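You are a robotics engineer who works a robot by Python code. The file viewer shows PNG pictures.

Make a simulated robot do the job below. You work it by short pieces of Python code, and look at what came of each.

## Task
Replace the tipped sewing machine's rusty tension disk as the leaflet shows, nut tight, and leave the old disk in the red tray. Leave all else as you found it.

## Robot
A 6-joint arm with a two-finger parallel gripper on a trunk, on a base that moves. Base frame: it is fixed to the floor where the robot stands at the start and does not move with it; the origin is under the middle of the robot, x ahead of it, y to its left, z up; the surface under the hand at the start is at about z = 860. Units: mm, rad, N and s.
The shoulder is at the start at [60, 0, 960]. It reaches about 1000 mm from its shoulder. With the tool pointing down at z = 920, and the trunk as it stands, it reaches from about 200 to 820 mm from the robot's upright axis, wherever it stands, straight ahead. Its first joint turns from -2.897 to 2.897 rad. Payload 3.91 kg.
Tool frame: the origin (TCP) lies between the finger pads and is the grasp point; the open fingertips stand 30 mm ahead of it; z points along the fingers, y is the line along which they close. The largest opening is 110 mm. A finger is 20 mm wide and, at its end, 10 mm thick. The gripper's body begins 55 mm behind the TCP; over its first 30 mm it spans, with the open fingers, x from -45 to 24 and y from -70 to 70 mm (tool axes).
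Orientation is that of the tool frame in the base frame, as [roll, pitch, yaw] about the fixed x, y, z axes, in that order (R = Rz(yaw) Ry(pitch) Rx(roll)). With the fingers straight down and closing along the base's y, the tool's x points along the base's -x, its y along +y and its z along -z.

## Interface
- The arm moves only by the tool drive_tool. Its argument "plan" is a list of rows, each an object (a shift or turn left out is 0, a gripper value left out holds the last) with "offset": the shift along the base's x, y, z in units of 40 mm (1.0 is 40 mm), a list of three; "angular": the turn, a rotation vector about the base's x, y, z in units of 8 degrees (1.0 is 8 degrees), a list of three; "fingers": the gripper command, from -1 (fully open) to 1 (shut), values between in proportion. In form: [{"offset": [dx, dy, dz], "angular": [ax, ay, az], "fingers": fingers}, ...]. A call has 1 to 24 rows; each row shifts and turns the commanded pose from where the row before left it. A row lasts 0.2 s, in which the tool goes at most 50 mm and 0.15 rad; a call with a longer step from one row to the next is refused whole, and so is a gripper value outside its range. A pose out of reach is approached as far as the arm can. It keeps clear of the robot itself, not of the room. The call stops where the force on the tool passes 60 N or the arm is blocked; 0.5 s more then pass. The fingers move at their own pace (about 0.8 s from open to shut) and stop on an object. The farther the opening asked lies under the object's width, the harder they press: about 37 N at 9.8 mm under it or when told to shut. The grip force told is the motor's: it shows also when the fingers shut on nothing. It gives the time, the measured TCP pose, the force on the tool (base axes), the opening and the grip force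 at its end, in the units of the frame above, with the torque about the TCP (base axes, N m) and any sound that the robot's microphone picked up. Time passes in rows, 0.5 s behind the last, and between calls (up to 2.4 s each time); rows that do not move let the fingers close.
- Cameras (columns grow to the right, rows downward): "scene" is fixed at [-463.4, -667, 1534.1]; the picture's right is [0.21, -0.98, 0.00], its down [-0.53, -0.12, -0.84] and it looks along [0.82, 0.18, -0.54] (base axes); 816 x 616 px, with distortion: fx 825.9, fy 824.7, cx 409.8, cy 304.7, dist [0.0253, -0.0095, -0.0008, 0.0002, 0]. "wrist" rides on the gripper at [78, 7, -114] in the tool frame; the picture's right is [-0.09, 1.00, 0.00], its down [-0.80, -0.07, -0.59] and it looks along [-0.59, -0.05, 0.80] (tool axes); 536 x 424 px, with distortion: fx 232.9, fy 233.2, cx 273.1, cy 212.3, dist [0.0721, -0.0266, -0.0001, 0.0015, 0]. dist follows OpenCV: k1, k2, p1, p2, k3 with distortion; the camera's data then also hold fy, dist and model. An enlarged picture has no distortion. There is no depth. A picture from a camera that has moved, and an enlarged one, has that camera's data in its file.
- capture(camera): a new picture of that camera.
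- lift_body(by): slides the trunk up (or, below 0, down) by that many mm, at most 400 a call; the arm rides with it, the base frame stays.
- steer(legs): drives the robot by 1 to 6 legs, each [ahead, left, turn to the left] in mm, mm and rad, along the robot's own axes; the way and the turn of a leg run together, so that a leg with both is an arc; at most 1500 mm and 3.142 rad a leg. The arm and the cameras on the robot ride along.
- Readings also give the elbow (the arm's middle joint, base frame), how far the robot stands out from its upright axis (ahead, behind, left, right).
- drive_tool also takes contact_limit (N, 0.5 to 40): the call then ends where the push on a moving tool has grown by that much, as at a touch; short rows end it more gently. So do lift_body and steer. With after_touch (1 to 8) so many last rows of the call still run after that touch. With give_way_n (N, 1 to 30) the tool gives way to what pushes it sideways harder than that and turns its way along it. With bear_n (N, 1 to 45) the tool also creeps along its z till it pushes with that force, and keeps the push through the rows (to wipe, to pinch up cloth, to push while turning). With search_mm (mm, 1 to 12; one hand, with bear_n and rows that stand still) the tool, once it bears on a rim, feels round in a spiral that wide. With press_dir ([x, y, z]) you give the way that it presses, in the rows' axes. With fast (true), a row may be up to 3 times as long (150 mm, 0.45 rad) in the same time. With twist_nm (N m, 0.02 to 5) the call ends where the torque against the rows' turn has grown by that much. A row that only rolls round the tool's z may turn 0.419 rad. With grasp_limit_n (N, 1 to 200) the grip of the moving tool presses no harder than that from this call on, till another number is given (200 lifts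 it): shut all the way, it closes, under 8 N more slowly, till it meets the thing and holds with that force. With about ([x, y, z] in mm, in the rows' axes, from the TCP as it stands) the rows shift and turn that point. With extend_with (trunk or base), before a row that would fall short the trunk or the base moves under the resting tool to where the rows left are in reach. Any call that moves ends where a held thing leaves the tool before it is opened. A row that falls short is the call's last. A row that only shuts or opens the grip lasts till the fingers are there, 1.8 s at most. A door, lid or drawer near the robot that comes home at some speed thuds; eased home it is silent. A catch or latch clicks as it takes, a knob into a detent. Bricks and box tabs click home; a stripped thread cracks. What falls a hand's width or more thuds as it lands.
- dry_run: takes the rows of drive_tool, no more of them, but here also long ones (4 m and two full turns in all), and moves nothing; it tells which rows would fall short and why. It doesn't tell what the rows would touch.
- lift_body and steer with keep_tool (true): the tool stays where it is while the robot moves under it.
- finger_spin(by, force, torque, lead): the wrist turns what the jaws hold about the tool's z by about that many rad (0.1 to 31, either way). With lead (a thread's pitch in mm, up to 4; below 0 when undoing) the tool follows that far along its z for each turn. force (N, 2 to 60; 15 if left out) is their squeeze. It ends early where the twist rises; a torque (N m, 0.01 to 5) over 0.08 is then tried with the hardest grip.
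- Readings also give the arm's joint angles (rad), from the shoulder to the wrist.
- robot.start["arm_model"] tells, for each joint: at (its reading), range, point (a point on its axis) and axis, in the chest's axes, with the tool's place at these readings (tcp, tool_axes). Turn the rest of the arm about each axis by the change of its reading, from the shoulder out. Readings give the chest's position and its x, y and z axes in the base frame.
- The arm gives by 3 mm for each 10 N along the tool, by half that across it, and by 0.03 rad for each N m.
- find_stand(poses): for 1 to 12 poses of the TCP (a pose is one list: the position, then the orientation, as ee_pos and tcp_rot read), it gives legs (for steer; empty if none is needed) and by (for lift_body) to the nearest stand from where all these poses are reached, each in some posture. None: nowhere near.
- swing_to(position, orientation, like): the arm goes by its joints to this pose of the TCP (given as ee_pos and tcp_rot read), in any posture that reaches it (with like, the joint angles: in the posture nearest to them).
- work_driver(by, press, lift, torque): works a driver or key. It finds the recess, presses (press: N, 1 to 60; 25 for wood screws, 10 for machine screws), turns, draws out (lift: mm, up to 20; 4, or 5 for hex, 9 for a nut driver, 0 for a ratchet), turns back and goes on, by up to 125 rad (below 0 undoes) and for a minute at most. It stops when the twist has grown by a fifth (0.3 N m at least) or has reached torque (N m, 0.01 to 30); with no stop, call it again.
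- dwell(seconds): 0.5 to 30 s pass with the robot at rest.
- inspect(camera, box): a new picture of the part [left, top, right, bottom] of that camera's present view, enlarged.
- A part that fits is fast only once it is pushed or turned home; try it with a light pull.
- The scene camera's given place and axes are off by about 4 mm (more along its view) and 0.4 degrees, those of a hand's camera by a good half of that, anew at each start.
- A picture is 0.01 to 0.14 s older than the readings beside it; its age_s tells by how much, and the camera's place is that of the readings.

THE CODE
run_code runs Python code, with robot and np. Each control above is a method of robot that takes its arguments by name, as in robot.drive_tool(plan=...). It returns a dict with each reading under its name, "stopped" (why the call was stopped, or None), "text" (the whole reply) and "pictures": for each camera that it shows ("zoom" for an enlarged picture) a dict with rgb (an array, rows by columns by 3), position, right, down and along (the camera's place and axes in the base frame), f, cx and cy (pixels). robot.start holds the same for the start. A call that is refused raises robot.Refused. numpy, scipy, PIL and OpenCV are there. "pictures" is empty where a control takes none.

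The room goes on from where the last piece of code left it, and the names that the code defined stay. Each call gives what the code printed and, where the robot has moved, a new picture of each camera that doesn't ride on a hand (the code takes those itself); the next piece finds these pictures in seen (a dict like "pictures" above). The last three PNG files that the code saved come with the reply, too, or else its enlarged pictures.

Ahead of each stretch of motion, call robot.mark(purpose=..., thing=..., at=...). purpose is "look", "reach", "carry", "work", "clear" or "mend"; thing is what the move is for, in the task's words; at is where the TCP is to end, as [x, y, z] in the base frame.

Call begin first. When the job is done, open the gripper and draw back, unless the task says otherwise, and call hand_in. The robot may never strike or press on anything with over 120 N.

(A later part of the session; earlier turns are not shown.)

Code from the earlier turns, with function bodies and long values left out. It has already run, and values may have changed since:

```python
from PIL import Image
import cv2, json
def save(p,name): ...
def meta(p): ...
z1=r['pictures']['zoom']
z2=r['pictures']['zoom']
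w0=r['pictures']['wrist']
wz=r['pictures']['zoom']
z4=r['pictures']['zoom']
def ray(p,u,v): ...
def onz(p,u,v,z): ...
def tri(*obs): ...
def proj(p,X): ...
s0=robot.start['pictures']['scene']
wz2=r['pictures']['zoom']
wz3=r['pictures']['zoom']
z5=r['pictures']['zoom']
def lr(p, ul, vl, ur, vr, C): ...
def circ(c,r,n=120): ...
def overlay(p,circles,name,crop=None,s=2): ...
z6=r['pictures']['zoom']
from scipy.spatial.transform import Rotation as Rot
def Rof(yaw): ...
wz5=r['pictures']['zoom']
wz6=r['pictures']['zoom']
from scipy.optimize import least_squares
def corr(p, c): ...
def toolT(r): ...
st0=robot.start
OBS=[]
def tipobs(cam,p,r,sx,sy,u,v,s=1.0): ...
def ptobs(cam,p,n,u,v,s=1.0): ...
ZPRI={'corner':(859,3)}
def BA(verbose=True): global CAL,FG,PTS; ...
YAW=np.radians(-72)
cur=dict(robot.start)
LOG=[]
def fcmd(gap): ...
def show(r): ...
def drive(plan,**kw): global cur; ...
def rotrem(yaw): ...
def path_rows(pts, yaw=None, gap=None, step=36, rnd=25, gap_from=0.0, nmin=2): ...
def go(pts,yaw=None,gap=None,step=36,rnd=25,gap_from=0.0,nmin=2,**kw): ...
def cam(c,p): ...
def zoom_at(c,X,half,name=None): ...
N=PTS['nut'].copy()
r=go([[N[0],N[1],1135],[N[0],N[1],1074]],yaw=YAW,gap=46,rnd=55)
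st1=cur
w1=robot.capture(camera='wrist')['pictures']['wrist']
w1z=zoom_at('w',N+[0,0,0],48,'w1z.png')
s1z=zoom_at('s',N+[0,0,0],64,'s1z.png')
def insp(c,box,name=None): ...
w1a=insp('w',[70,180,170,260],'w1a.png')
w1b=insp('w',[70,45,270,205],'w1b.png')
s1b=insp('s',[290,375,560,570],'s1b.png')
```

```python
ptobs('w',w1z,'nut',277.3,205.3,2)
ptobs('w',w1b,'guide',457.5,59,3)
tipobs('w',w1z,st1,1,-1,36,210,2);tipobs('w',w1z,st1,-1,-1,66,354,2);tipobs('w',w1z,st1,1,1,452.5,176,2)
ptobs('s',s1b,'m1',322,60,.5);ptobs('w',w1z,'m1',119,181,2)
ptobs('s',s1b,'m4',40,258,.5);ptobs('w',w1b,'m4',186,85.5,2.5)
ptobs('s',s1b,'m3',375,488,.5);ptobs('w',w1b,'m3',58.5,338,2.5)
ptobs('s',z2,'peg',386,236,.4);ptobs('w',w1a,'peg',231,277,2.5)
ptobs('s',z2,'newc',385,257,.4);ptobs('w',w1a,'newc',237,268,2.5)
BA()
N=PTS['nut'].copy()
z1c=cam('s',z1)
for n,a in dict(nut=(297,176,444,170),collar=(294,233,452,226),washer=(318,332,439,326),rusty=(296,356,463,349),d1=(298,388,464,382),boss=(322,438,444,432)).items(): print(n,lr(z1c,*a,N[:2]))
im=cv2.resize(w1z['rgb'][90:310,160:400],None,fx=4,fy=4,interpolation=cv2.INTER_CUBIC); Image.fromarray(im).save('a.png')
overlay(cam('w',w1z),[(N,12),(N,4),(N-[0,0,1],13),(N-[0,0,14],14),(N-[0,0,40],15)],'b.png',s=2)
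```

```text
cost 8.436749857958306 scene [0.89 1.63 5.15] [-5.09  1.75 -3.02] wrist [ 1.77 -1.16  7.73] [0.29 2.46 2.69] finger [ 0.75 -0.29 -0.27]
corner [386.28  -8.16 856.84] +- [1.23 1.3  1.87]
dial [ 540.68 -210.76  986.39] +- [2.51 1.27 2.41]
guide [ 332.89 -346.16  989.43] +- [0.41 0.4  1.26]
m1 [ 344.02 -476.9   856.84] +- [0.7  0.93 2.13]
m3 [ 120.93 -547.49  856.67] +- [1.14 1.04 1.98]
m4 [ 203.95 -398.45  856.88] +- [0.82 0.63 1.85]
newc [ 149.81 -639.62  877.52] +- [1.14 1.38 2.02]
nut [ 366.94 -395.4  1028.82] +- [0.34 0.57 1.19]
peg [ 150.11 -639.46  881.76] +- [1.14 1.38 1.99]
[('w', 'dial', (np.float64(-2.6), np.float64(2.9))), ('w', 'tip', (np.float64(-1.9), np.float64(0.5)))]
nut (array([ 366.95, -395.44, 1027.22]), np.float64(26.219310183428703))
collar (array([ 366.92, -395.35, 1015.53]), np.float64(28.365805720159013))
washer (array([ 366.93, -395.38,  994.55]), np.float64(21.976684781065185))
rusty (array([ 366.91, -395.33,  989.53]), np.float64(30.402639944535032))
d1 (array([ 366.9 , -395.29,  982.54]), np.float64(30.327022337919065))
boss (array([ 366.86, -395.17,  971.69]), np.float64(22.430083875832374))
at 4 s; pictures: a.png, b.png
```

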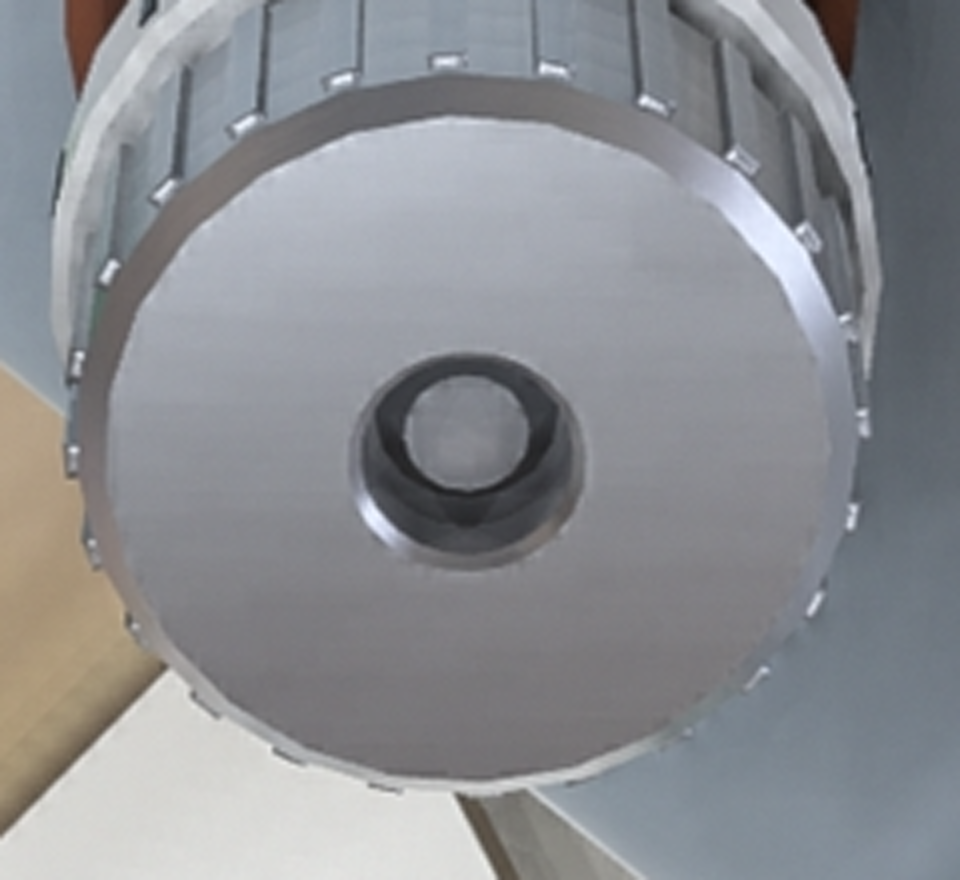

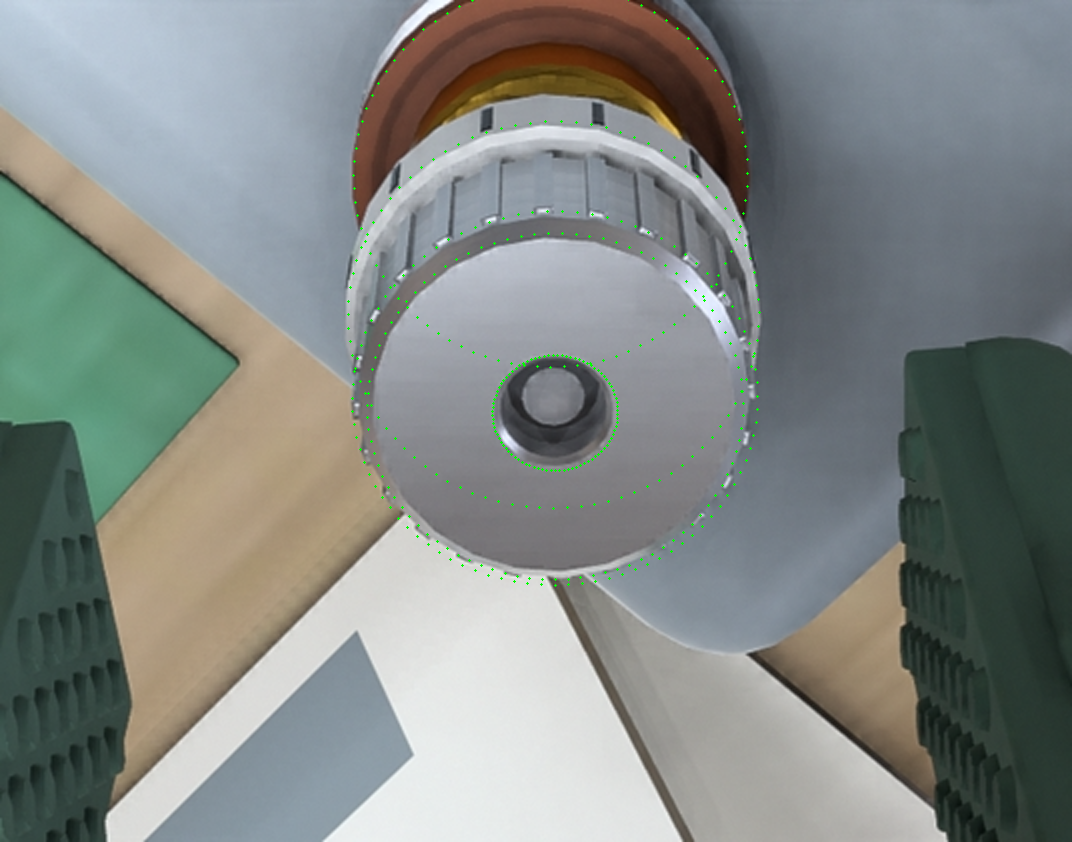

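```python
r=go([[N[0],N[1],1060],[N[0],N[1],1048.5]],yaw=YAW,gap=36,step=12,rnd=8)
st2=cur
w2z=zoom_at('w',N-[0,0,8],45,'w2z.png'); s2z=zoom_at('s',N-[0,0,15],60,'s2z.png')
def tips(r):
    t,Rm=toolT(r); return {(sx,sy):t+Rm@np.array([sx*(10+FG[2]),sy*(r['finger_gap']/2+FG[0]),30+FG[1]]) for sx in (1,-1) for sy in (1,-1)}
for k,X in tips(cur).items(): print(k,proj(cam('w',w2z),X),proj(cam('s',s2z),X))
print('nut',proj(cam('w',w2z),N),proj(cam('s',s2z),N))
```

```text
{'time': 5.2, 'ee_pos': [368.2, -393.4, 1047.5], 'tcp_rot': [-3.142, -0.006, 1.886], 'force': [-0.1, 0.0, -0.2], 'wrist_torque': [-0.01, 0.01, -0.03], 'finger_gap': 36.2, 'grasp_force': 0.1, 'stopped': None}
    ["joints allow a turn about the tool's z of: [2.443, -3.491]"]
(1, 1) [451.21  90.31] [348.22 235.73]
(1, -1) [101.02 118.88] [351.42 341.28]
(-1, 1) [454.78 246.9 ] [454.23 231.28]
(-1, -1) [129.86 271.54] [460.77 336.51]
nut [266.98 250.28] [410.44 237.26]
at 5 s; pictures: scene, w2z.png, s2z.png
```

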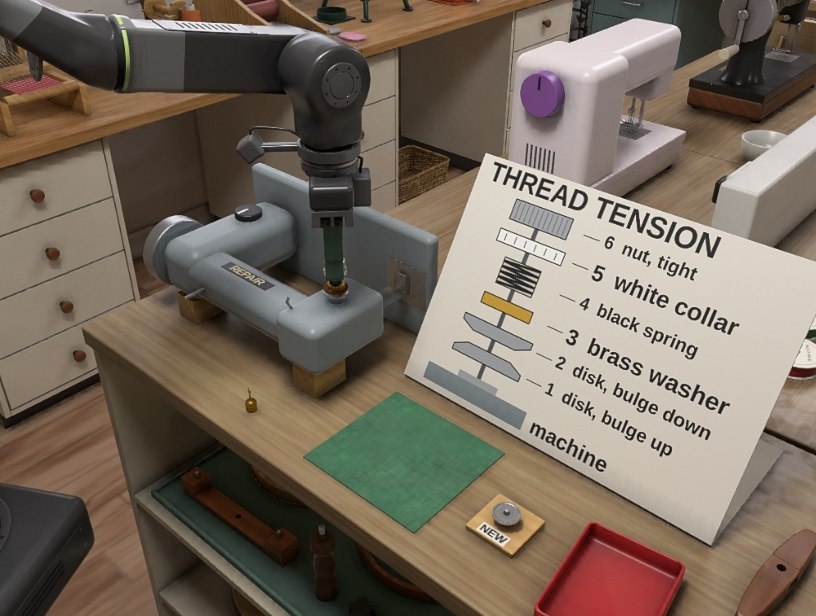

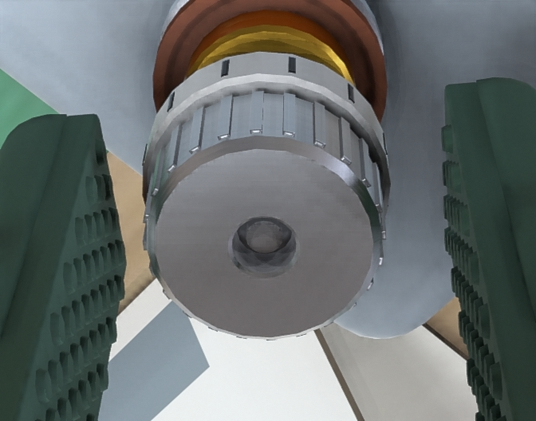

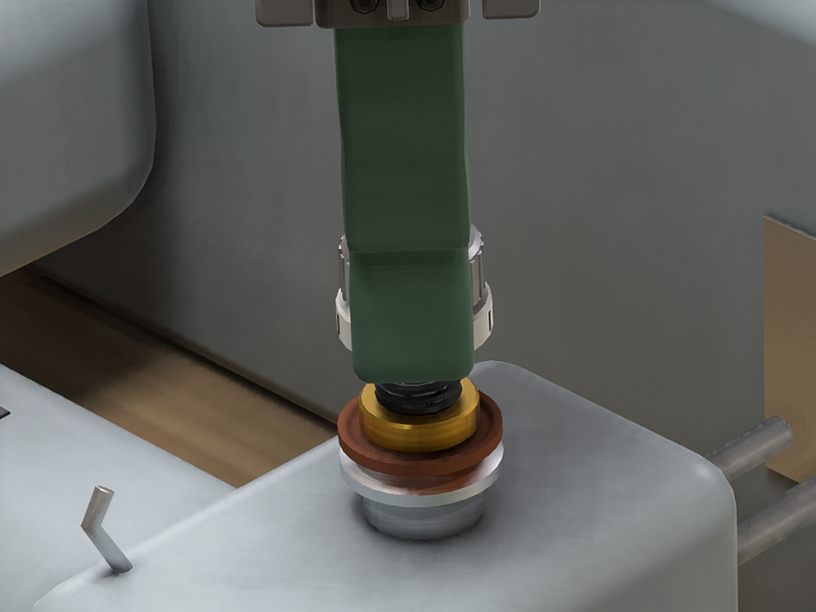

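```python
AM=robot.start['arm_model']
def fk(r):
    q=np.array(r['joint angles'])-np.array(AM['at']); Rm=np.eye(3); t=np.zeros(3)
    for i in range(7):
        a=np.array(AM['axis'][i],float)
        if np.linalg.norm(a)<.5: continue
        a/=np.linalg.norm(a); p=np.array(AM['point'][i]); Ri=Rot.from_rotvec(a*q[i]).as_matrix()
        t=t+Rm@(p-Ri@p); Rm=Rm@Ri
    X=Rm@np.array(AM['tcp'])+t; Ax=Rm@np.array(AM['tool_axes']).T
    Cx=np.array(r['chest axes']).T
    return np.array(r['chest position'])+Cx@X, Cx@Ax, X
for r_,p in ((st0,w0),(st1,w1z),(st2,w2z)):
    t,Rm=toolT(r_); f=fk(r_)
    print('read',t,'fk',f[0],'chestframe',f[2],r_['chest position'],Rot.from_matrix(f[1]).as_euler('xyz')*1000,np.array(r_['tcp_rot'])*1000)
    print('  cam in tool',Rm.T@(p['position']-t),Rm.T@p['along']*1000,Rm.T@p['right']*1000)
```

```text
read [ 400.6 -179.1 1229.8] fk [ 399.21 -178.16 1230.49] chestframe [ 399.23 -177.55  270.28] [-0.1, -0.5, 960.4] [3141.57   -0.39 3141.49] [ 3141.     0. -3141.]
  cam in tool [  77.5     6.51 -115.5 ] [-591.47  -51.13  804.67] [-87.69 996.15  -1.11]
read [ 363.7 -396.4 1075. ] fk [ 364.16 -395.55 1074.89] chestframe [ 363.2  -395.02  115.81] [0.9, -0.4, 959.7] [-3140.91    -1.91  1887.49] [3141.   -2. 1887.]
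  cam in tool [  76.67    6.98 -113.74] [-591.27  -53.46  804.79] [-89.53 995.93   0.41]
read [ 368.2 -393.4 1047.5] fk [ 368.21 -392.6  1047.3 ] chestframe [ 367.27 -392.09   88.25] [0.9, -0.4, 959.7] [-3140.01    -3.78  1886.49] [-3142.    -6.  1886.]
  cam in tool [  77.09    6.34 -112.64] [-592.33  -52.74  803.94] [-86.52 996.26   1.69]
at 5 s; pictures: none, as the robot has not moved
```

```python
for r_,p in ((st0,w0),(st1,w1z),(st2,w2z)):
    t,Rm,_=fk(r_)
    print('  cam in fk tool',Rm.T@(p['position']-t),Rm.T@p['along']*1000,Rm.T@p['right']*1000)
for i in range(3):
    r=robot.capture(camera='wrist'); p=r['pictures']['wrist']; print(p['position'],p['along']*1000,r.get('ee_pos'),r['text'][:300])
```

```text
cam in fk tool [  76.15    5.45 -114.78] [-591.82  -50.26  804.47] [-87.   996.21  -1.71]
  cam in fk tool [  75.99    6.17 -113.87] [-591.17  -52.73  804.91] [-90.03 995.89  -0.85]
  cam in fk tool [  76.08    5.9  -113.02] [-590.52  -51.42  805.36] [-87.01 996.22  -0.11]
[ 350.5 -318.8 1160.6] [ 132.3 -574.8 -807.5] None taken
[ 350.5 -318.8 1160.6] [ 132.3 -574.8 -807.5] None taken
[ 350.5 -318.8 1160.6] [ 132.3 -574.8 -807.5] None taken
at 5 s; pictures: none, as the robot has not moved
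```

```python
# nominal wrist camera in the tool frame
camt=np.array([77.6,6.8,-114.0]); al=np.array([-591.5,-52,804.6]); ri=np.array([-87.8,996.1,0.0])
al/=np.linalg.norm(al); ri-=al*(ri@al); ri/=np.linalg.norm(ri); CAMR=np.stack([ri,np.cross(al,ri),al],1)
FKOFF=np.array([-1.0,-0.7,0.0]) # in tool axes at the stud, reading minus fk, refined loosely
def pose_est(r,wp=None):
    t,Rm=toolT(r); ts=[t]; Rs=[Rot.from_matrix(Rm)]
    f=fk(r); U,_,Vt=np.linalg.svd(f[1]); Rs.append(Rot.from_matrix(U@Vt)); ts.append(f[0]+f[1]@np.array([-1.0,-0.7,0]))
    if wp is not None:
        A=np.stack([wp['right'],wp['down'],wp['along']],1); U,_,Vt=np.linalg.svd(A); Rs.append(Rot.from_matrix(U@Vt@CAMR.T))
    Rm=Rot.concatenate(Rs).mean().as_matrix()
    if wp is not None: ts.append(np.array(wp['position'])-Rm@camt)
    return np.mean(ts,0),Rm,np.array(ts)
def wcam(p,t,Rm,c=None):
    c=CAL['w'] if c is None else c
    q=dict(p); A=Rm@CAMR; q['position']=t+Rm@camt+A@c[:3]; B=A@Rot.from_rotvec(c[3:]).as_matrix()
    q['right'],q['down'],q['along']=B[:,0],B[:,1],B[:,2]; return q
STOPS={}
def addstop(k,r,wp): 
    t,Rm,ts=pose_est(r,wp); STOPS[k]=dict(t=t,R=Rm,gap=r['finger_gap']); print(k,t,'from',ts.round(1).tolist())
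addstop(0,st0,w0);addstop(1,st1,w1z);addstop(2,st2,w2z)
def stop_of(p):
    for k,w in ((0,w0),(1,w1z),(2,w2z)):
        if np.allclose(p['position'],w['position']): return k
O2=[]
for c,p,n,u,v,s in OBS:
    if isinstance(n,str): O2.append((c,p,stop_of(p) if c=='w' else None,n,u,v,s))
    else: O2.append((c,p,0 if n[1] is st0 else 1,('tip',n[2],n[3]),u,v,s))
def ob(c,p,k,n,u,v,s=1.5): O2.append((c,p,k,n,u,v,s))
ob('w',w2z,2,'nut',263,247.5);ob('w',w2z,2,('tip',1,1),445.5,84,1.5);ob('w',w2z,2,('tip',1,-1),97.5,114,1.5);ob('w',w2z,2,('tip',-1,-1),127,266,2)
# lateral middle of the near finger's outer face, seen by the scene camera (u only)
ob('s',s2z,2,('mid',-1,8,15),411.0,None,.15); ob('s',s1z,1,('mid',-1,8,15),415.0,None,.15)
def BA2(verbose=True):
    global CAL,PTS,FG,POSE
    names=sorted({o[3] for o in O2 if isinstance(o[3],str)}); ks=sorted(STOPS)
    X0=[PTS[n] for n in names]
    x0=np.concatenate([CAL['s'],CAL['w'],FG,np.zeros(6*len(ks)),np.ravel(X0)]); m=15+6*len(ks)
    def unpack(x):
        T={k:(STOPS[k]['t']+x[15+6*i:18+6*i],Rot.from_rotvec(x[18+6*i:21+6*i]).as_matrix()@STOPS[k]['R']) for i,k in enumerate(ks)}
        return T,dict(zip(names,x[m:].reshape(-1,3)))
    def res(x,det=False):
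        e,ez,ex=x[12:15]; T,P=unpack(x)
        R=[x[:3]/np.array([3,3,6]),x[3:6]/0.006,x[6:9]/np.array([2,2,4.5]),x[9:12]/0.004,[(e-0.6)/0.7,ez/0.3,ex/0.5],(x[15:m].reshape(-1,6)/np.array([.45,.45,.45,.001,.001,.001])).ravel()]
        D=[]
        for c,p,k,n,u,v,s in O2:
            if isinstance(n,str): X=P[n]
            elif n[0]=='tip': X=T[k][0]+T[k][1]@np.array([n[1]*(10+ex),n[2]*(STOPS[k]['gap']/2+e),30+ez])
            else: X=T[k][0]+T[k][1]@np.array([0,n[1]*(STOPS[k]['gap']/2+n[2]),n[3]])
            q=corr(p,x[:6]) if c=='s' else wcam(p,*T[k],x[6:12])
            uv=proj(q,X); d=(np.array([uv[0]-u]) if v is None else uv-[u,v])/p['f']*1000
            R.append(d/s); D.append((c,k,n,d/s))
        for n,(z,s) in ZPRI.items():
            if n in P: R.append([(P[n][2]-z)/s])
        return D if det else np.concatenate(R)
    sol=least_squares(res,x0,x_scale='jac'); x=sol.x
    CAL={'s':x[:6],'w':x[6:12]}; FG=x[12:15]; POSE,PTS=unpack(x)
    sd=np.sqrt(np.diag(np.linalg.inv(sol.jac.T@sol.jac)))
    if verbose:
        print('cost',sol.cost,'scene',x[:3],x[3:6]*1000,'wrist',x[6:9],x[9:12]*1000,'finger',FG)
        for i,n in enumerate(names): print(n,PTS[n],'+-',sd[m+3*i:m+3+3*i])
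        for k in ks: print('stop',k,POSE[k][0],POSE[k][0]-STOPS[k]['t'])
        print([(a,k,b,np.round(d,1).tolist()) for a,k,b,d in res(x,True) if np.abs(d).max()>1.3])
BA2()
N=PTS['nut'].copy(); t,Rm=POSE[2]; print('nut in tool',Rm.T@(N-t), 'axis',Rm[:,2]*1000)
for s_,k in ((s1z,1),(s2z,2)):
    t,Rm=POSE[k]; print(proj(cam('s',s_),t+Rm@np.array([0,-(STOPS[k]['gap']/2+8),15])))
im=np.hstack([cv2.resize(s1z['rgb'][200:440,330:510],None,fx=3,fy=3,interpolation=cv2.INTER_CUBIC),cv2.resize(s2z['rgb'][200:440,330:510],None,fx=3,fy=3,interpolation=cv2.INTER_CUBIC)]); Image.fromarray(im).save('a.png')
```

```text
0 [ 400.5  -179.11 1230.52] from [[400.6, -179.1, 1229.8], [400.2, -178.9, 1230.5], [400.7, -179.4, 1231.3]]
1 [ 363.86 -396.79 1074.88] from [[363.7, -396.4, 1075.0], [363.8, -396.7, 1074.9], [364.1, -397.3, 1074.7]]
2 [ 367.97 -393.78 1047.01] from [[368.2, -393.4, 1047.5], [367.9, -393.8, 1047.3], [367.9, -394.2, 1046.2]]
cost 6.283448460405 scene [0.22 0.67 8.88] [-4.15  1.21 -4.43] wrist [ 1.88 -0.45  6.23] [-0.56  1.45  3.14] finger [ 1.   -0.06 -0.19]
corner [386.47  -8.58 858.48] +- [1.27 1.24 1.63]
dial [ 539.75 -210.61  988.47] +- [2.45 1.29 2.19]
guide [ 332.58 -345.71  991.53] +- [0.5  0.42 0.8 ]
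m1 [ 343.65 -475.99  860.02] +- [0.82 0.74 1.38]
m3 [ 121.47 -546.5   860.03] +- [1.08 0.82 1.34]
m4 [ 204.08 -398.09  859.94] +- [0.86 0.68 1.19]
newc [ 150.26 -638.05  880.87] +- [1.12 0.91 1.41]
nut [ 366.52 -394.78 1030.91] +- [0.36 0.45 0.7 ]
peg [ 150.56 -637.9   885.09] +- [1.12 0.9  1.4 ]
stop 0 [ 400.61 -178.93 1230.6 ] [0.11 0.19 0.07]
stop 1 [ 363.74 -396.98 1074.9 ] [-0.12 -0.18  0.02]
stop 2 [ 367.95 -393.78 1046.97] [-0.03 -0.   -0.04]
[]
nut in tool [-0.58 -1.65 16.06] axis [  -2.37    4.43 -999.99]
[414.81 266.24]
[410.96 301.08]
at 5 s; pictures: a.png
```

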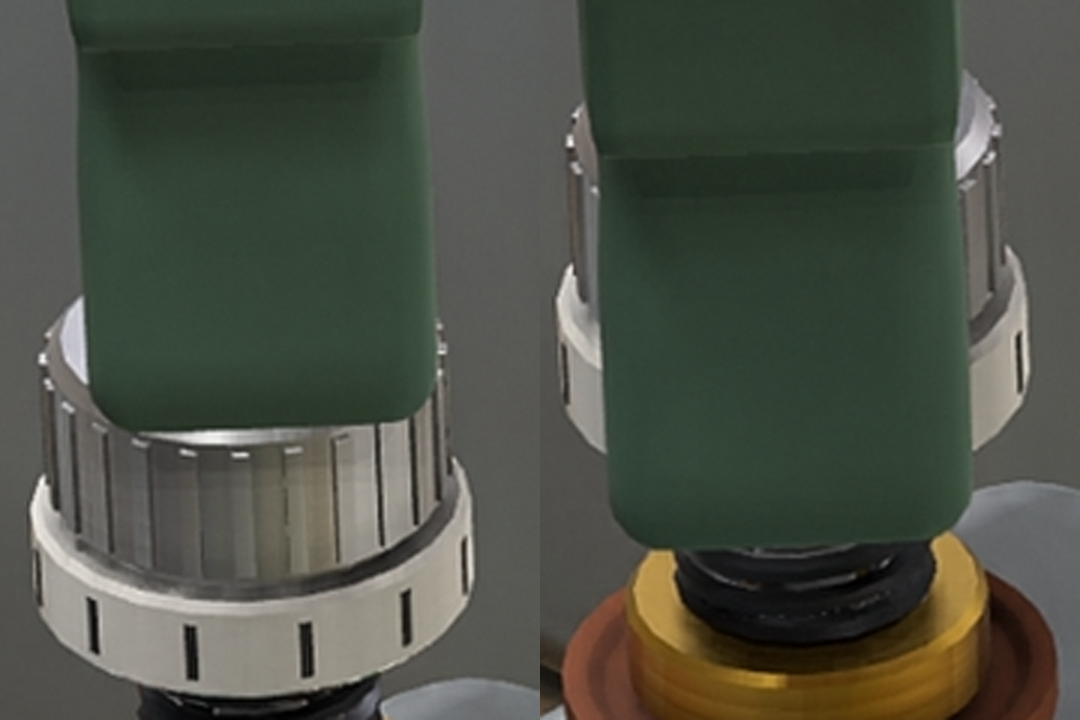

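```python
def wpic(): return robot.capture(camera='wrist')['pictures']['wrist']
def here():
    t,Rm,ts=pose_est(cur,wpic()); return t,Rm
def nudge(d,rv=(0,0,0),n=2,gap=None,**kw):
    rows=[dict(offset=[float(v)/40/n for v in d],angular=[float(np.degrees(v))/8/n for v in rv]) for _ in range(n)]
    if gap is not None:
        for r_ in rows: r_['fingers']=fcmd(gap)
    return drive(rows,**kw)
t,Rm=POSE[2]
rv=(Rof(YAW)*Rot.from_matrix(Rm).inv()).as_rotvec()
r=nudge(np.array([N[0],N[1],1050.5])-t,rv*[1,1,0])
t,Rm=here(); print(t,Rm[:,2]*1000,'nut in tool',Rm.T@(N-t))
st3=cur
w3z=zoom_at('w',N-[0,0,8],45,'w3z.png'); s3z=zoom_at('s',N-[0,0,15],60,'s3z.png')
print('nut px',proj(wcam(w3z,t,Rm),N),'mid px',proj(cam('s',s3z),t+Rm@np.array([0,-(cur['finger_gap']/2+8),15])))
```

```text
{'time': 6.1, 'ee_pos': [366.7, -395.3, 1050.3], 'tcp_rot': [-3.14, 0.003, 1.878], 'force': [0.1, 0.8, -0.5], 'wrist_torque': [0.02, 0.01, 0.02], 'finger_gap': 36.2, 'grasp_force': 0.1, 'stopped': None}
    ["joints allow a turn about the tool's z of: [2.443, -3.491]"]
[ 367.06 -395.36 1050.58] [  -0.5    -4.35 -999.99] nut in tool [ 0.8  -0.3  19.67]
nut px [274.67 253.13] mid px [410.03 286.79]
at 6 s; pictures: scene, w3z.png, s3z.png
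```

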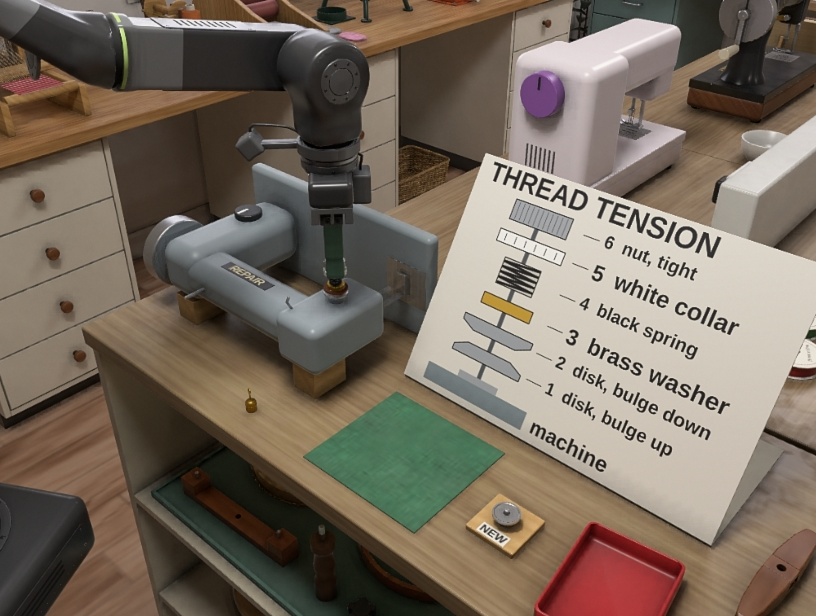

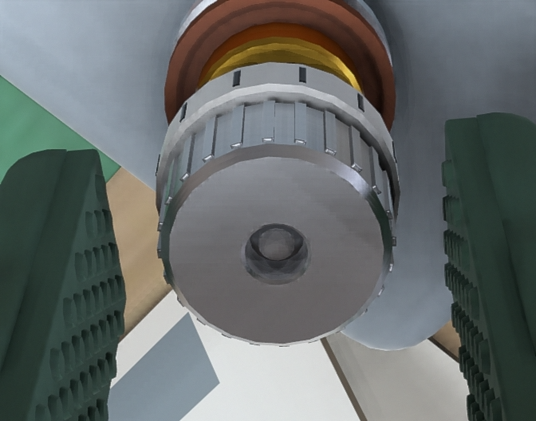

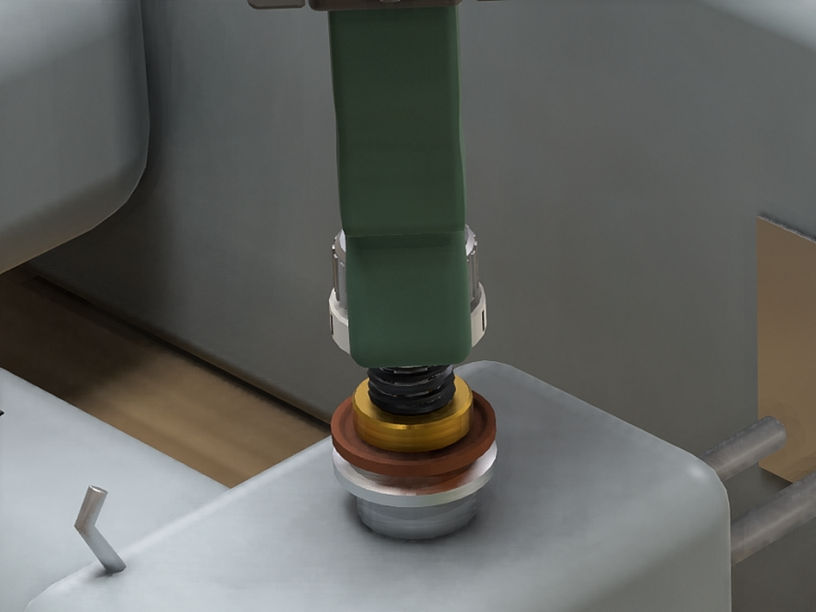

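```python
def spin(**kw):
    global cur
    r=robot.finger_spin(**kw); cur=r; LOG.append(r['text']); show(r)
    print('   ',[l for l in r['text'].split('\n') if not any(l.startswith(k) for k in ('time','ee_pos','tcp_rot','force:','wrist_torque','finger_gap','grasp_force','elbow','trunk travel','robot x','stands out','chest'))])
    return r
robot.mark(purpose='work',thing='nut',at=[N[0],N[1],1052])
r=spin(by=-6.28,force=20,torque=0.8,lead=-1.5)
t,Rm=here(); print(t,Rm[:,2]*1000,'nut in tool',Rm.T@(N-t))
st4=cur
w4z=zoom_at('w',N-[0,0,8],45,'w4z.png'); s4z=zoom_at('s',N-[0,0,15],60,'s4z.png')
```

```text
{'time': 28.9, 'ee_pos': [367.3, -394.8, 1052.2], 'tcp_rot': [-3.141, -0.003, -1.264], 'force': [-0.1, 0.0, -0.4], 'wrist_torque': [-0.03, 0.01, 0.01], 'finger_gap': 37.5, 'grasp_force': 0.1, 'stopped': None}
    ['mean force: [-0.32, 0.18, -0.05]', 'joint angles: [0.778, 0.464, 0.0, 1.274, -0.002, 1.401, -2.655]', 'fingers rolled: -6.283', 'strokes: 3']
[ 367.17 -394.17 1052.11] [    0.53    -1.25 -1000.  ] nut in tool [ 0.35  0.81 21.2 ]
at 29 s; pictures: scene, w4z.png, s4z.png
```

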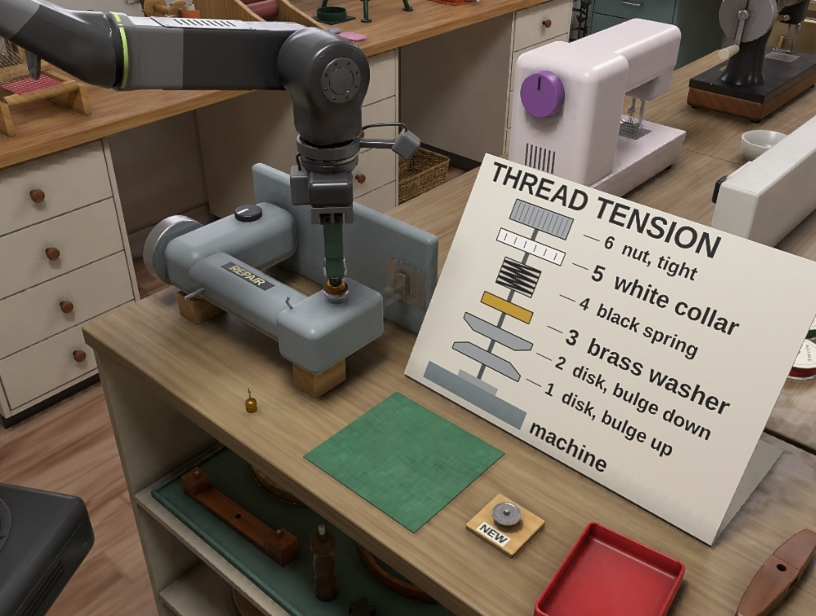

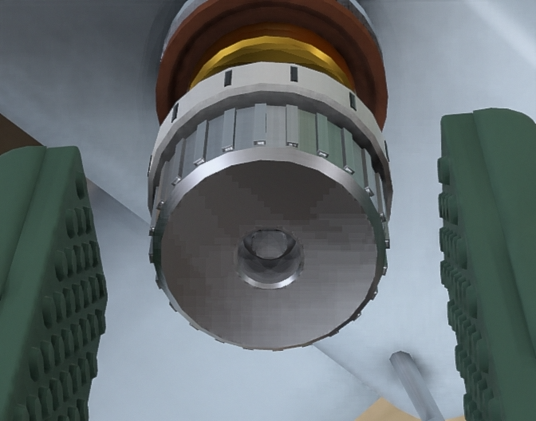

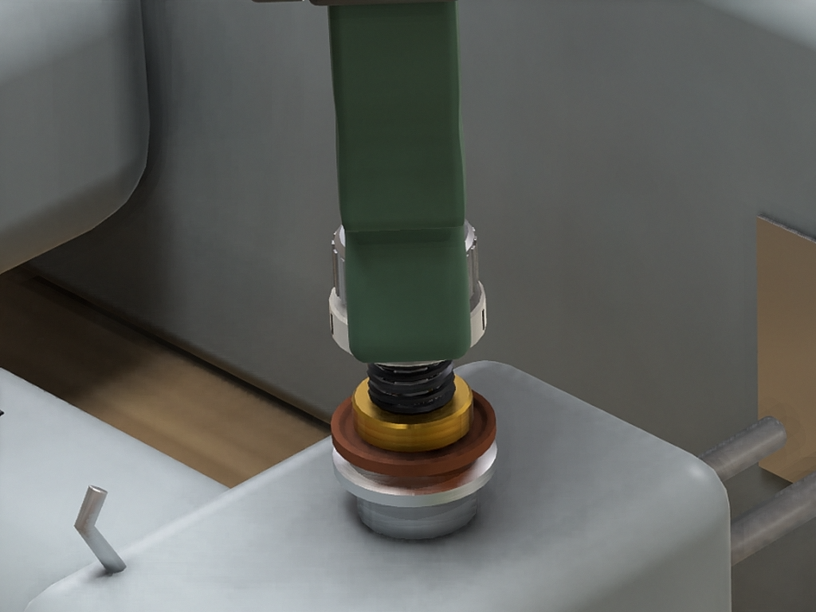

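```python
print(meta(s3z)['cx'],meta(s3z)['cy'],meta(s4z)['cx'],meta(s4z)['cy'],s4z['f'])
f=lambda p:cv2.resize(p['rgb'][200:380,440:500],None,fx=6,fy=6,interpolation=cv2.INTER_CUBIC)
g=lambda p:cv2.resize(p['rgb'][200:380,320:360],None,fx=6,fy=6,interpolation=cv2.INTER_CUBIC)
Image.fromarray(np.hstack([g(s3z),g(s4z),f(s3z),f(s4z)])).save('a.png')
print(proj(cam('s',s4z),[N,N+[0,0,1]]))
q=wcam(w4z,t,Rm); print(proj(q,[N,N+[0,0,1],N+[0,0,2]]))
```

```text
910.2 542.4 910.2 542.4 5548.2
[[404.6  236.78]
 [404.35 231.93]]
[[273.92 246.42]
 [273.87 251.1 ]
 [273.83 255.84]]
at 29 s; pictures: a.png
```

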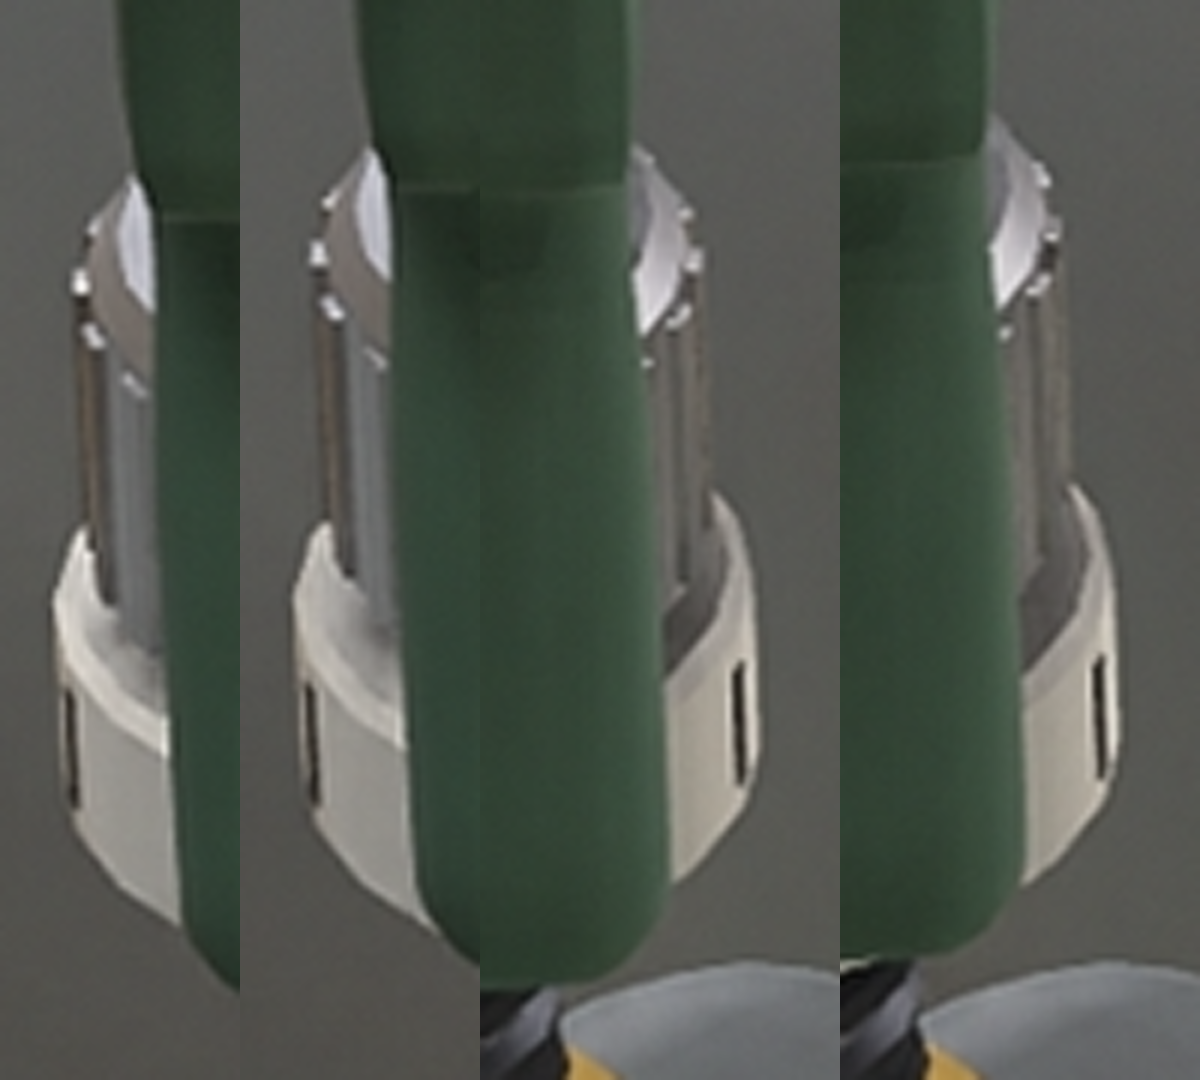

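```python
robot.mark(purpose='work',thing='nut',at=[N[0],N[1],1057])
r=spin(by=-31,force=15,lead=-1.0)
t,Rm=here(); print(t,Rm[:,2]*1000,'nut in tool',Rm.T@(N-t))
st5=cur
w5z=zoom_at('w',N-[0,0,4],45,'w5z.png'); s5z=zoom_at('s',N-[0,0,15],60,'s5z.png')
```

```text
{'time': 98.0, 'ee_pos': [368.0, -394.7, 1055.3], 'tcp_rot': [-3.136, 0.007, -1.267], 'force': [0.2, 0.1, -0.4], 'wrist_torque': [-0.03, 0.01, 0.02], 'finger_gap': 37.6, 'grasp_force': 0.1, 'stopped': None}
    ['mean force: [-0.47, 0.37, -0.15]', 'joint angles: [0.78, 0.464, 0.0, 1.265, 0.007, 1.417, -2.656]', 'fingers rolled: -15.708', 'strokes: 6']
[ 367.5  -393.9  1054.81] [   2.37    8.99 -999.96] nut in tool [ 0.73  1.32 23.9 ]
at 98 s; pictures: scene, w5z.png, s5z.png
```

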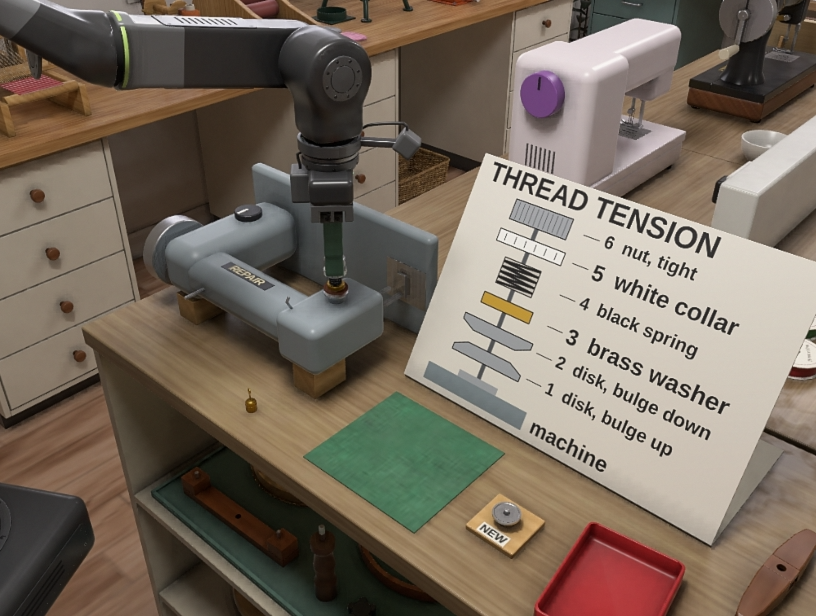

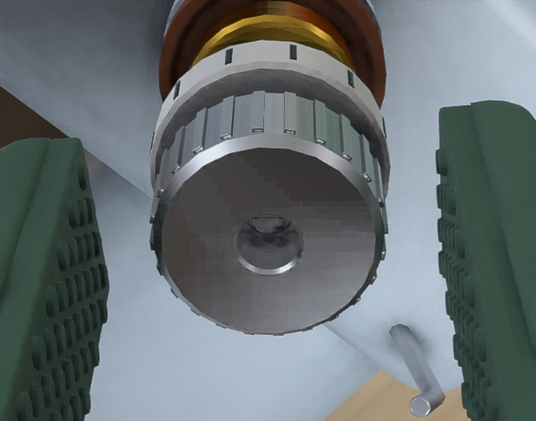

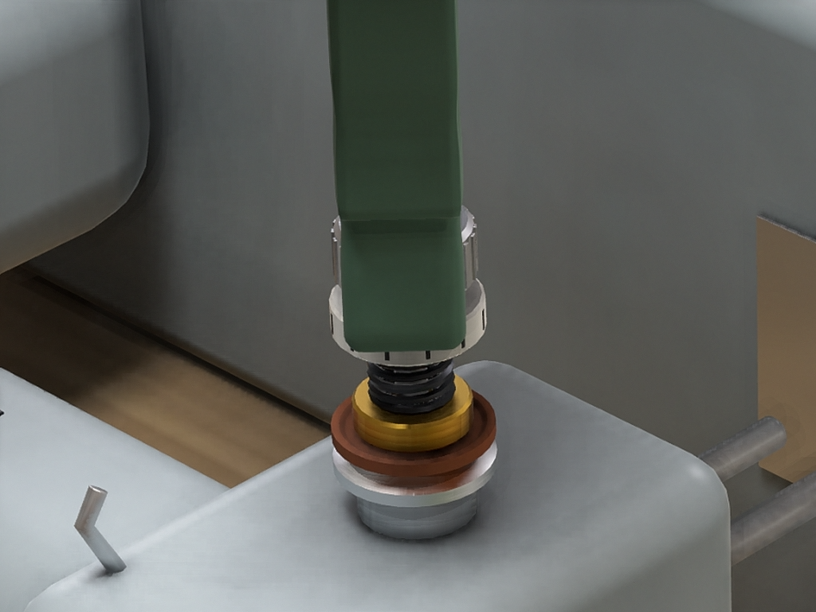

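```python
print(r['text'])
def axis_in_tool(wz_,u,v,ztool):
    q=wcam(wz_,np.zeros(3),np.eye(3)); return onz(q,u,v,ztool)
print(axis_in_tool(w3z,276.5,254,19.7),axis_in_tool(w4z,270.5,258.5,20),axis_in_tool(w5z,269,244.5,20.3))
for s_,r_,sg in ((s3z,st3,-1),(s5z,st5,1)):
    t_,R_,_=pose_est(r_); print(proj(cam('s',s_),t_+R_@np.array([0,sg*(r_['finger_gap']/2+8),15])))
f=lambda p:cv2.resize(p['rgb'][190:380,320:500],None,fx=3,fy=3,interpolation=cv2.INTER_CUBIC)
Image.fromarray(np.hstack([f(s3z),f(s5z)])).save('a.png')
```

```text
time: 98.0
ee_pos: [368.0, -394.7, 1055.3]
tcp_rot: [-3.136, 0.007, -1.267]
force: [0.2, 0.1, -0.4]
mean force: [-0.47, 0.37, -0.15]
wrist_torque: [-0.03, 0.01, 0.02]
finger_gap: 37.6
grasp_force: 0.1
joint angles: [0.78, 0.464, 0.0, 1.265, 0.007, 1.417, -2.656]
elbow: [166.9, -103.7, 1370.7]
trunk travel left (down, up): [-375.0, 165.0]
robot x, y, heading: [-0.7, -1.9, -0.0]
stands out: [463.0, 280.0, 280.0, 497.0]
chest position: [0.9, -0.4, 959.7]
chest axes: [[1.0, 0.0, -0.0005], [0.0, 1.0, 0.0012], [0.0005, -0.0012, 1.0]]
fingers rolled: -15.708
strokes: 6
[ 0.65 -0.12 19.7 ] [-0.4   0.38 20.  ] [-0.03  0.26 20.3 ]
[408.56 287.1 ]
[397.83 263.59]
at 98 s; pictures: a.png
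```

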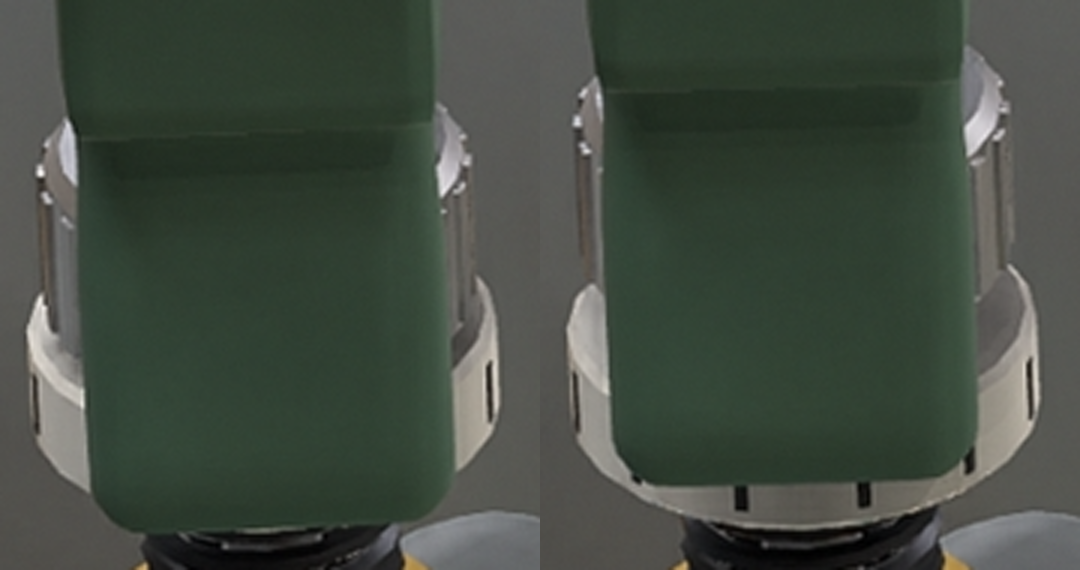

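```python
robot.mark(purpose='work',thing='nut',at=[N[0],N[1],1058])
r=spin(by=-31,force=15,lead=-1.0)
t,Rm=here(); print(t,Rm[:,2]*1000,'nut in tool',Rm.T@(N-t))
st6=cur
w6z=zoom_at('w',N-[0,0,2],45,'w6z.png'); s6z=zoom_at('s',N-[0,0,15],60,'s6z.png')
```

```text
{'time': 139.8, 'ee_pos': [366.3, -396.0, 1063.3], 'tcp_rot': [3.137, 0.014, -1.265], 'force': [0.2, -0.1, 0.1], 'wrist_torque': [-0.01, 0.0, -0.04], 'finger_gap': 23.5, 'grasp_force': 14.0, 'stopped': 'it has come off its thread and is still held'}
    ['joint angles: [0.782, 0.466, 0.0, 1.243, 0.005, 1.449, -2.658]', 'fingers rolled: -9.425', 'strokes: 4', 'stopped: it has come off its thread and is still held']
[ 366.48 -394.92 1062.68] [  -7.75   14.09 -999.87] nut in tool [ 0.37 -0.18 31.77]
at 140 s; pictures: scene, w6z.png, s6z.png
```

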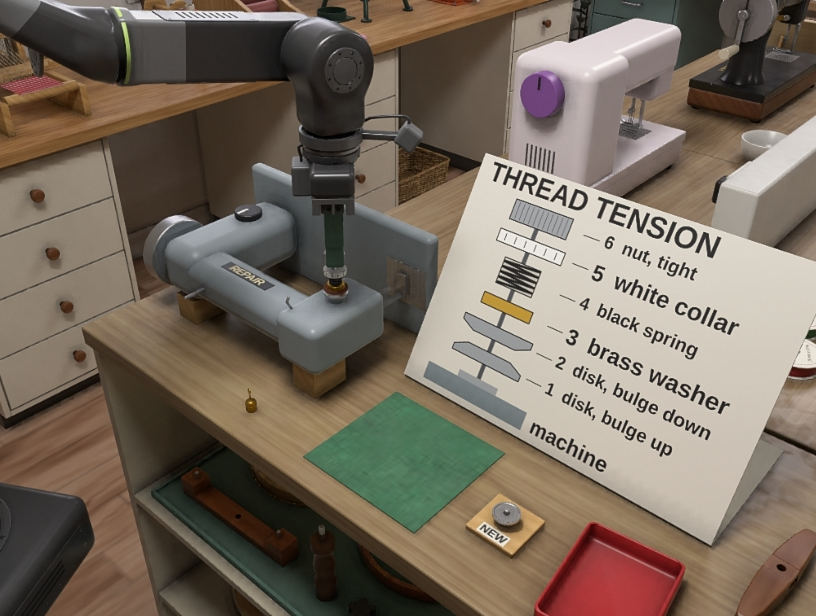

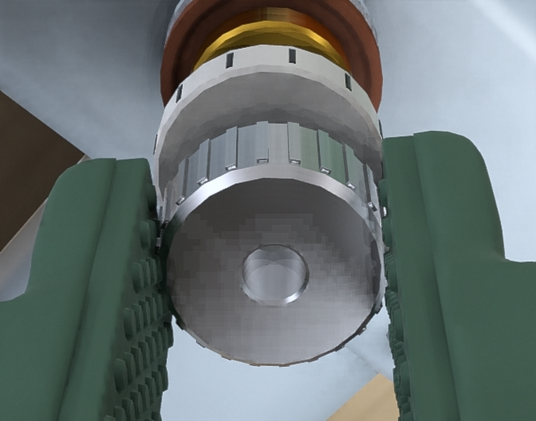

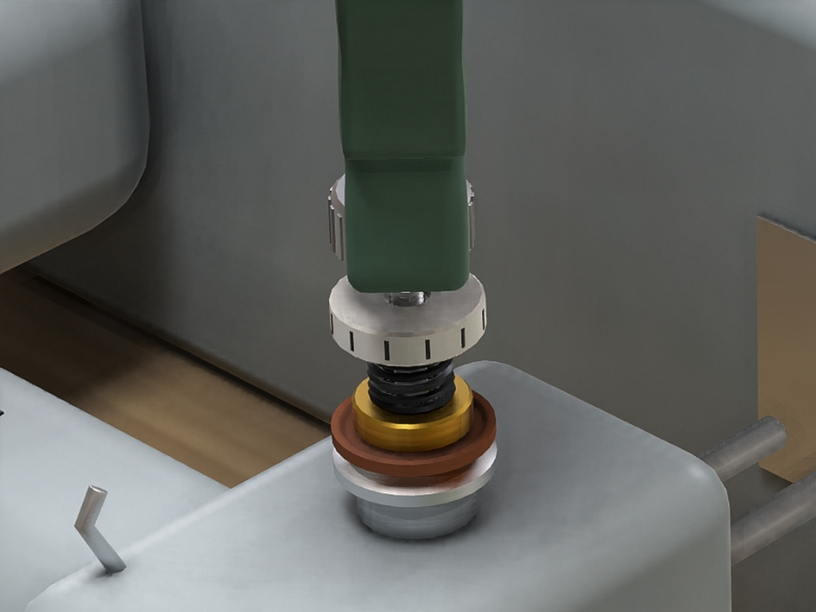

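```python
sc=cam('s',s0)
m1,m3,m4=PTS['m1'],PTS['m3'],PTS['m4']
U=(m3-m4)[:2]; U/=np.linalg.norm(U); W=np.array([-U[1],U[0]]); MC=(m1+m3)[:2]/2
def uw(X): return np.array([(X[:2]-MC)@U,(X[:2]-MC)@W,X[2]])
print(U,W,MC)
LL=onz(sc,405,375,860); LR=onz(sc,712,544,860); print(uw(LL),uw(LR))
e=(LR-LL)/np.linalg.norm(LR-LL); o,d=ray(sc,485,153); LT=o+d*((LL-o)@e)/(d@e); print('leaflet top',LT,uw(LT))
q=wcam(w1b,*POSE[1]); print('head corner',uw(onz(q,323,160,968)),uw(onz(q,490,306,968)),'stud',uw(N))
ex=np.array([np.cos(YAW),np.sin(YAW)]); c=MC+15*U-12*W
SPOT={n:c+k*38*ex for n,k in (('nut',1.5),('collar',.5),('spring',-.5),('washer',-1.5))}
for n,p in SPOT.items(): print(n,p,uw(np.r_[p,0]))
print('nut in tool',axis_in_tool(w6z,275.5,274,20.3))
for n,a in dict(nut=(297,176,444,170),collar=(294,233,452,226),washer=(318,332,439,326),rusty=(296,356,463,349),d1=(298,388,464,382),boss=(322,438,444,432)).items(): print(n,lr(cam('s',z1),*a,N[:2]))
```

```text
[-0.49 -0.87] [ 0.87 -0.49] [ 232.56 -511.25]
[-98.94 111.83 860.  ] [321.87 112.38 860.  ]
leaflet top [ 509.24 -551.81 1123.62] [ -99.13  261.48 1123.62]
head corner [-139.1   -8.3  968. ] [-136.09   63.23  968.  ] stud [-166.92   60.39 1030.91]
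nut [ 232.39 -572.73] [53.8  29.76  0.  ]
collar [ 220.65 -536.59] [27.93  1.92  0.  ]
spring [ 208.91 -500.45] [  2.07 -25.92   0.  ]
washer [ 197.16 -464.31] [-23.8  -53.76   0.  ]
nut in tool [-0.31  0.29 20.3 ]
nut (array([ 366.49, -394.68, 1029.23]), np.float64(26.08920965676624))
collar (array([ 366.46, -394.6 , 1017.6 ]), np.float64(28.224736619703503))
washer (array([ 366.48, -394.65,  996.74]), np.float64(21.86694666806377))
rusty (array([ 366.46, -394.61,  991.74]), np.float64(30.25068182849405))
d1 (array([ 366.45, -394.57,  984.79]), np.float64(30.17523919412587))
boss (array([ 366.42, -394.47,  974.  ]), np.float64(22.3175917099525))
at 140 s; pictures: none, as the robot has not moved
```

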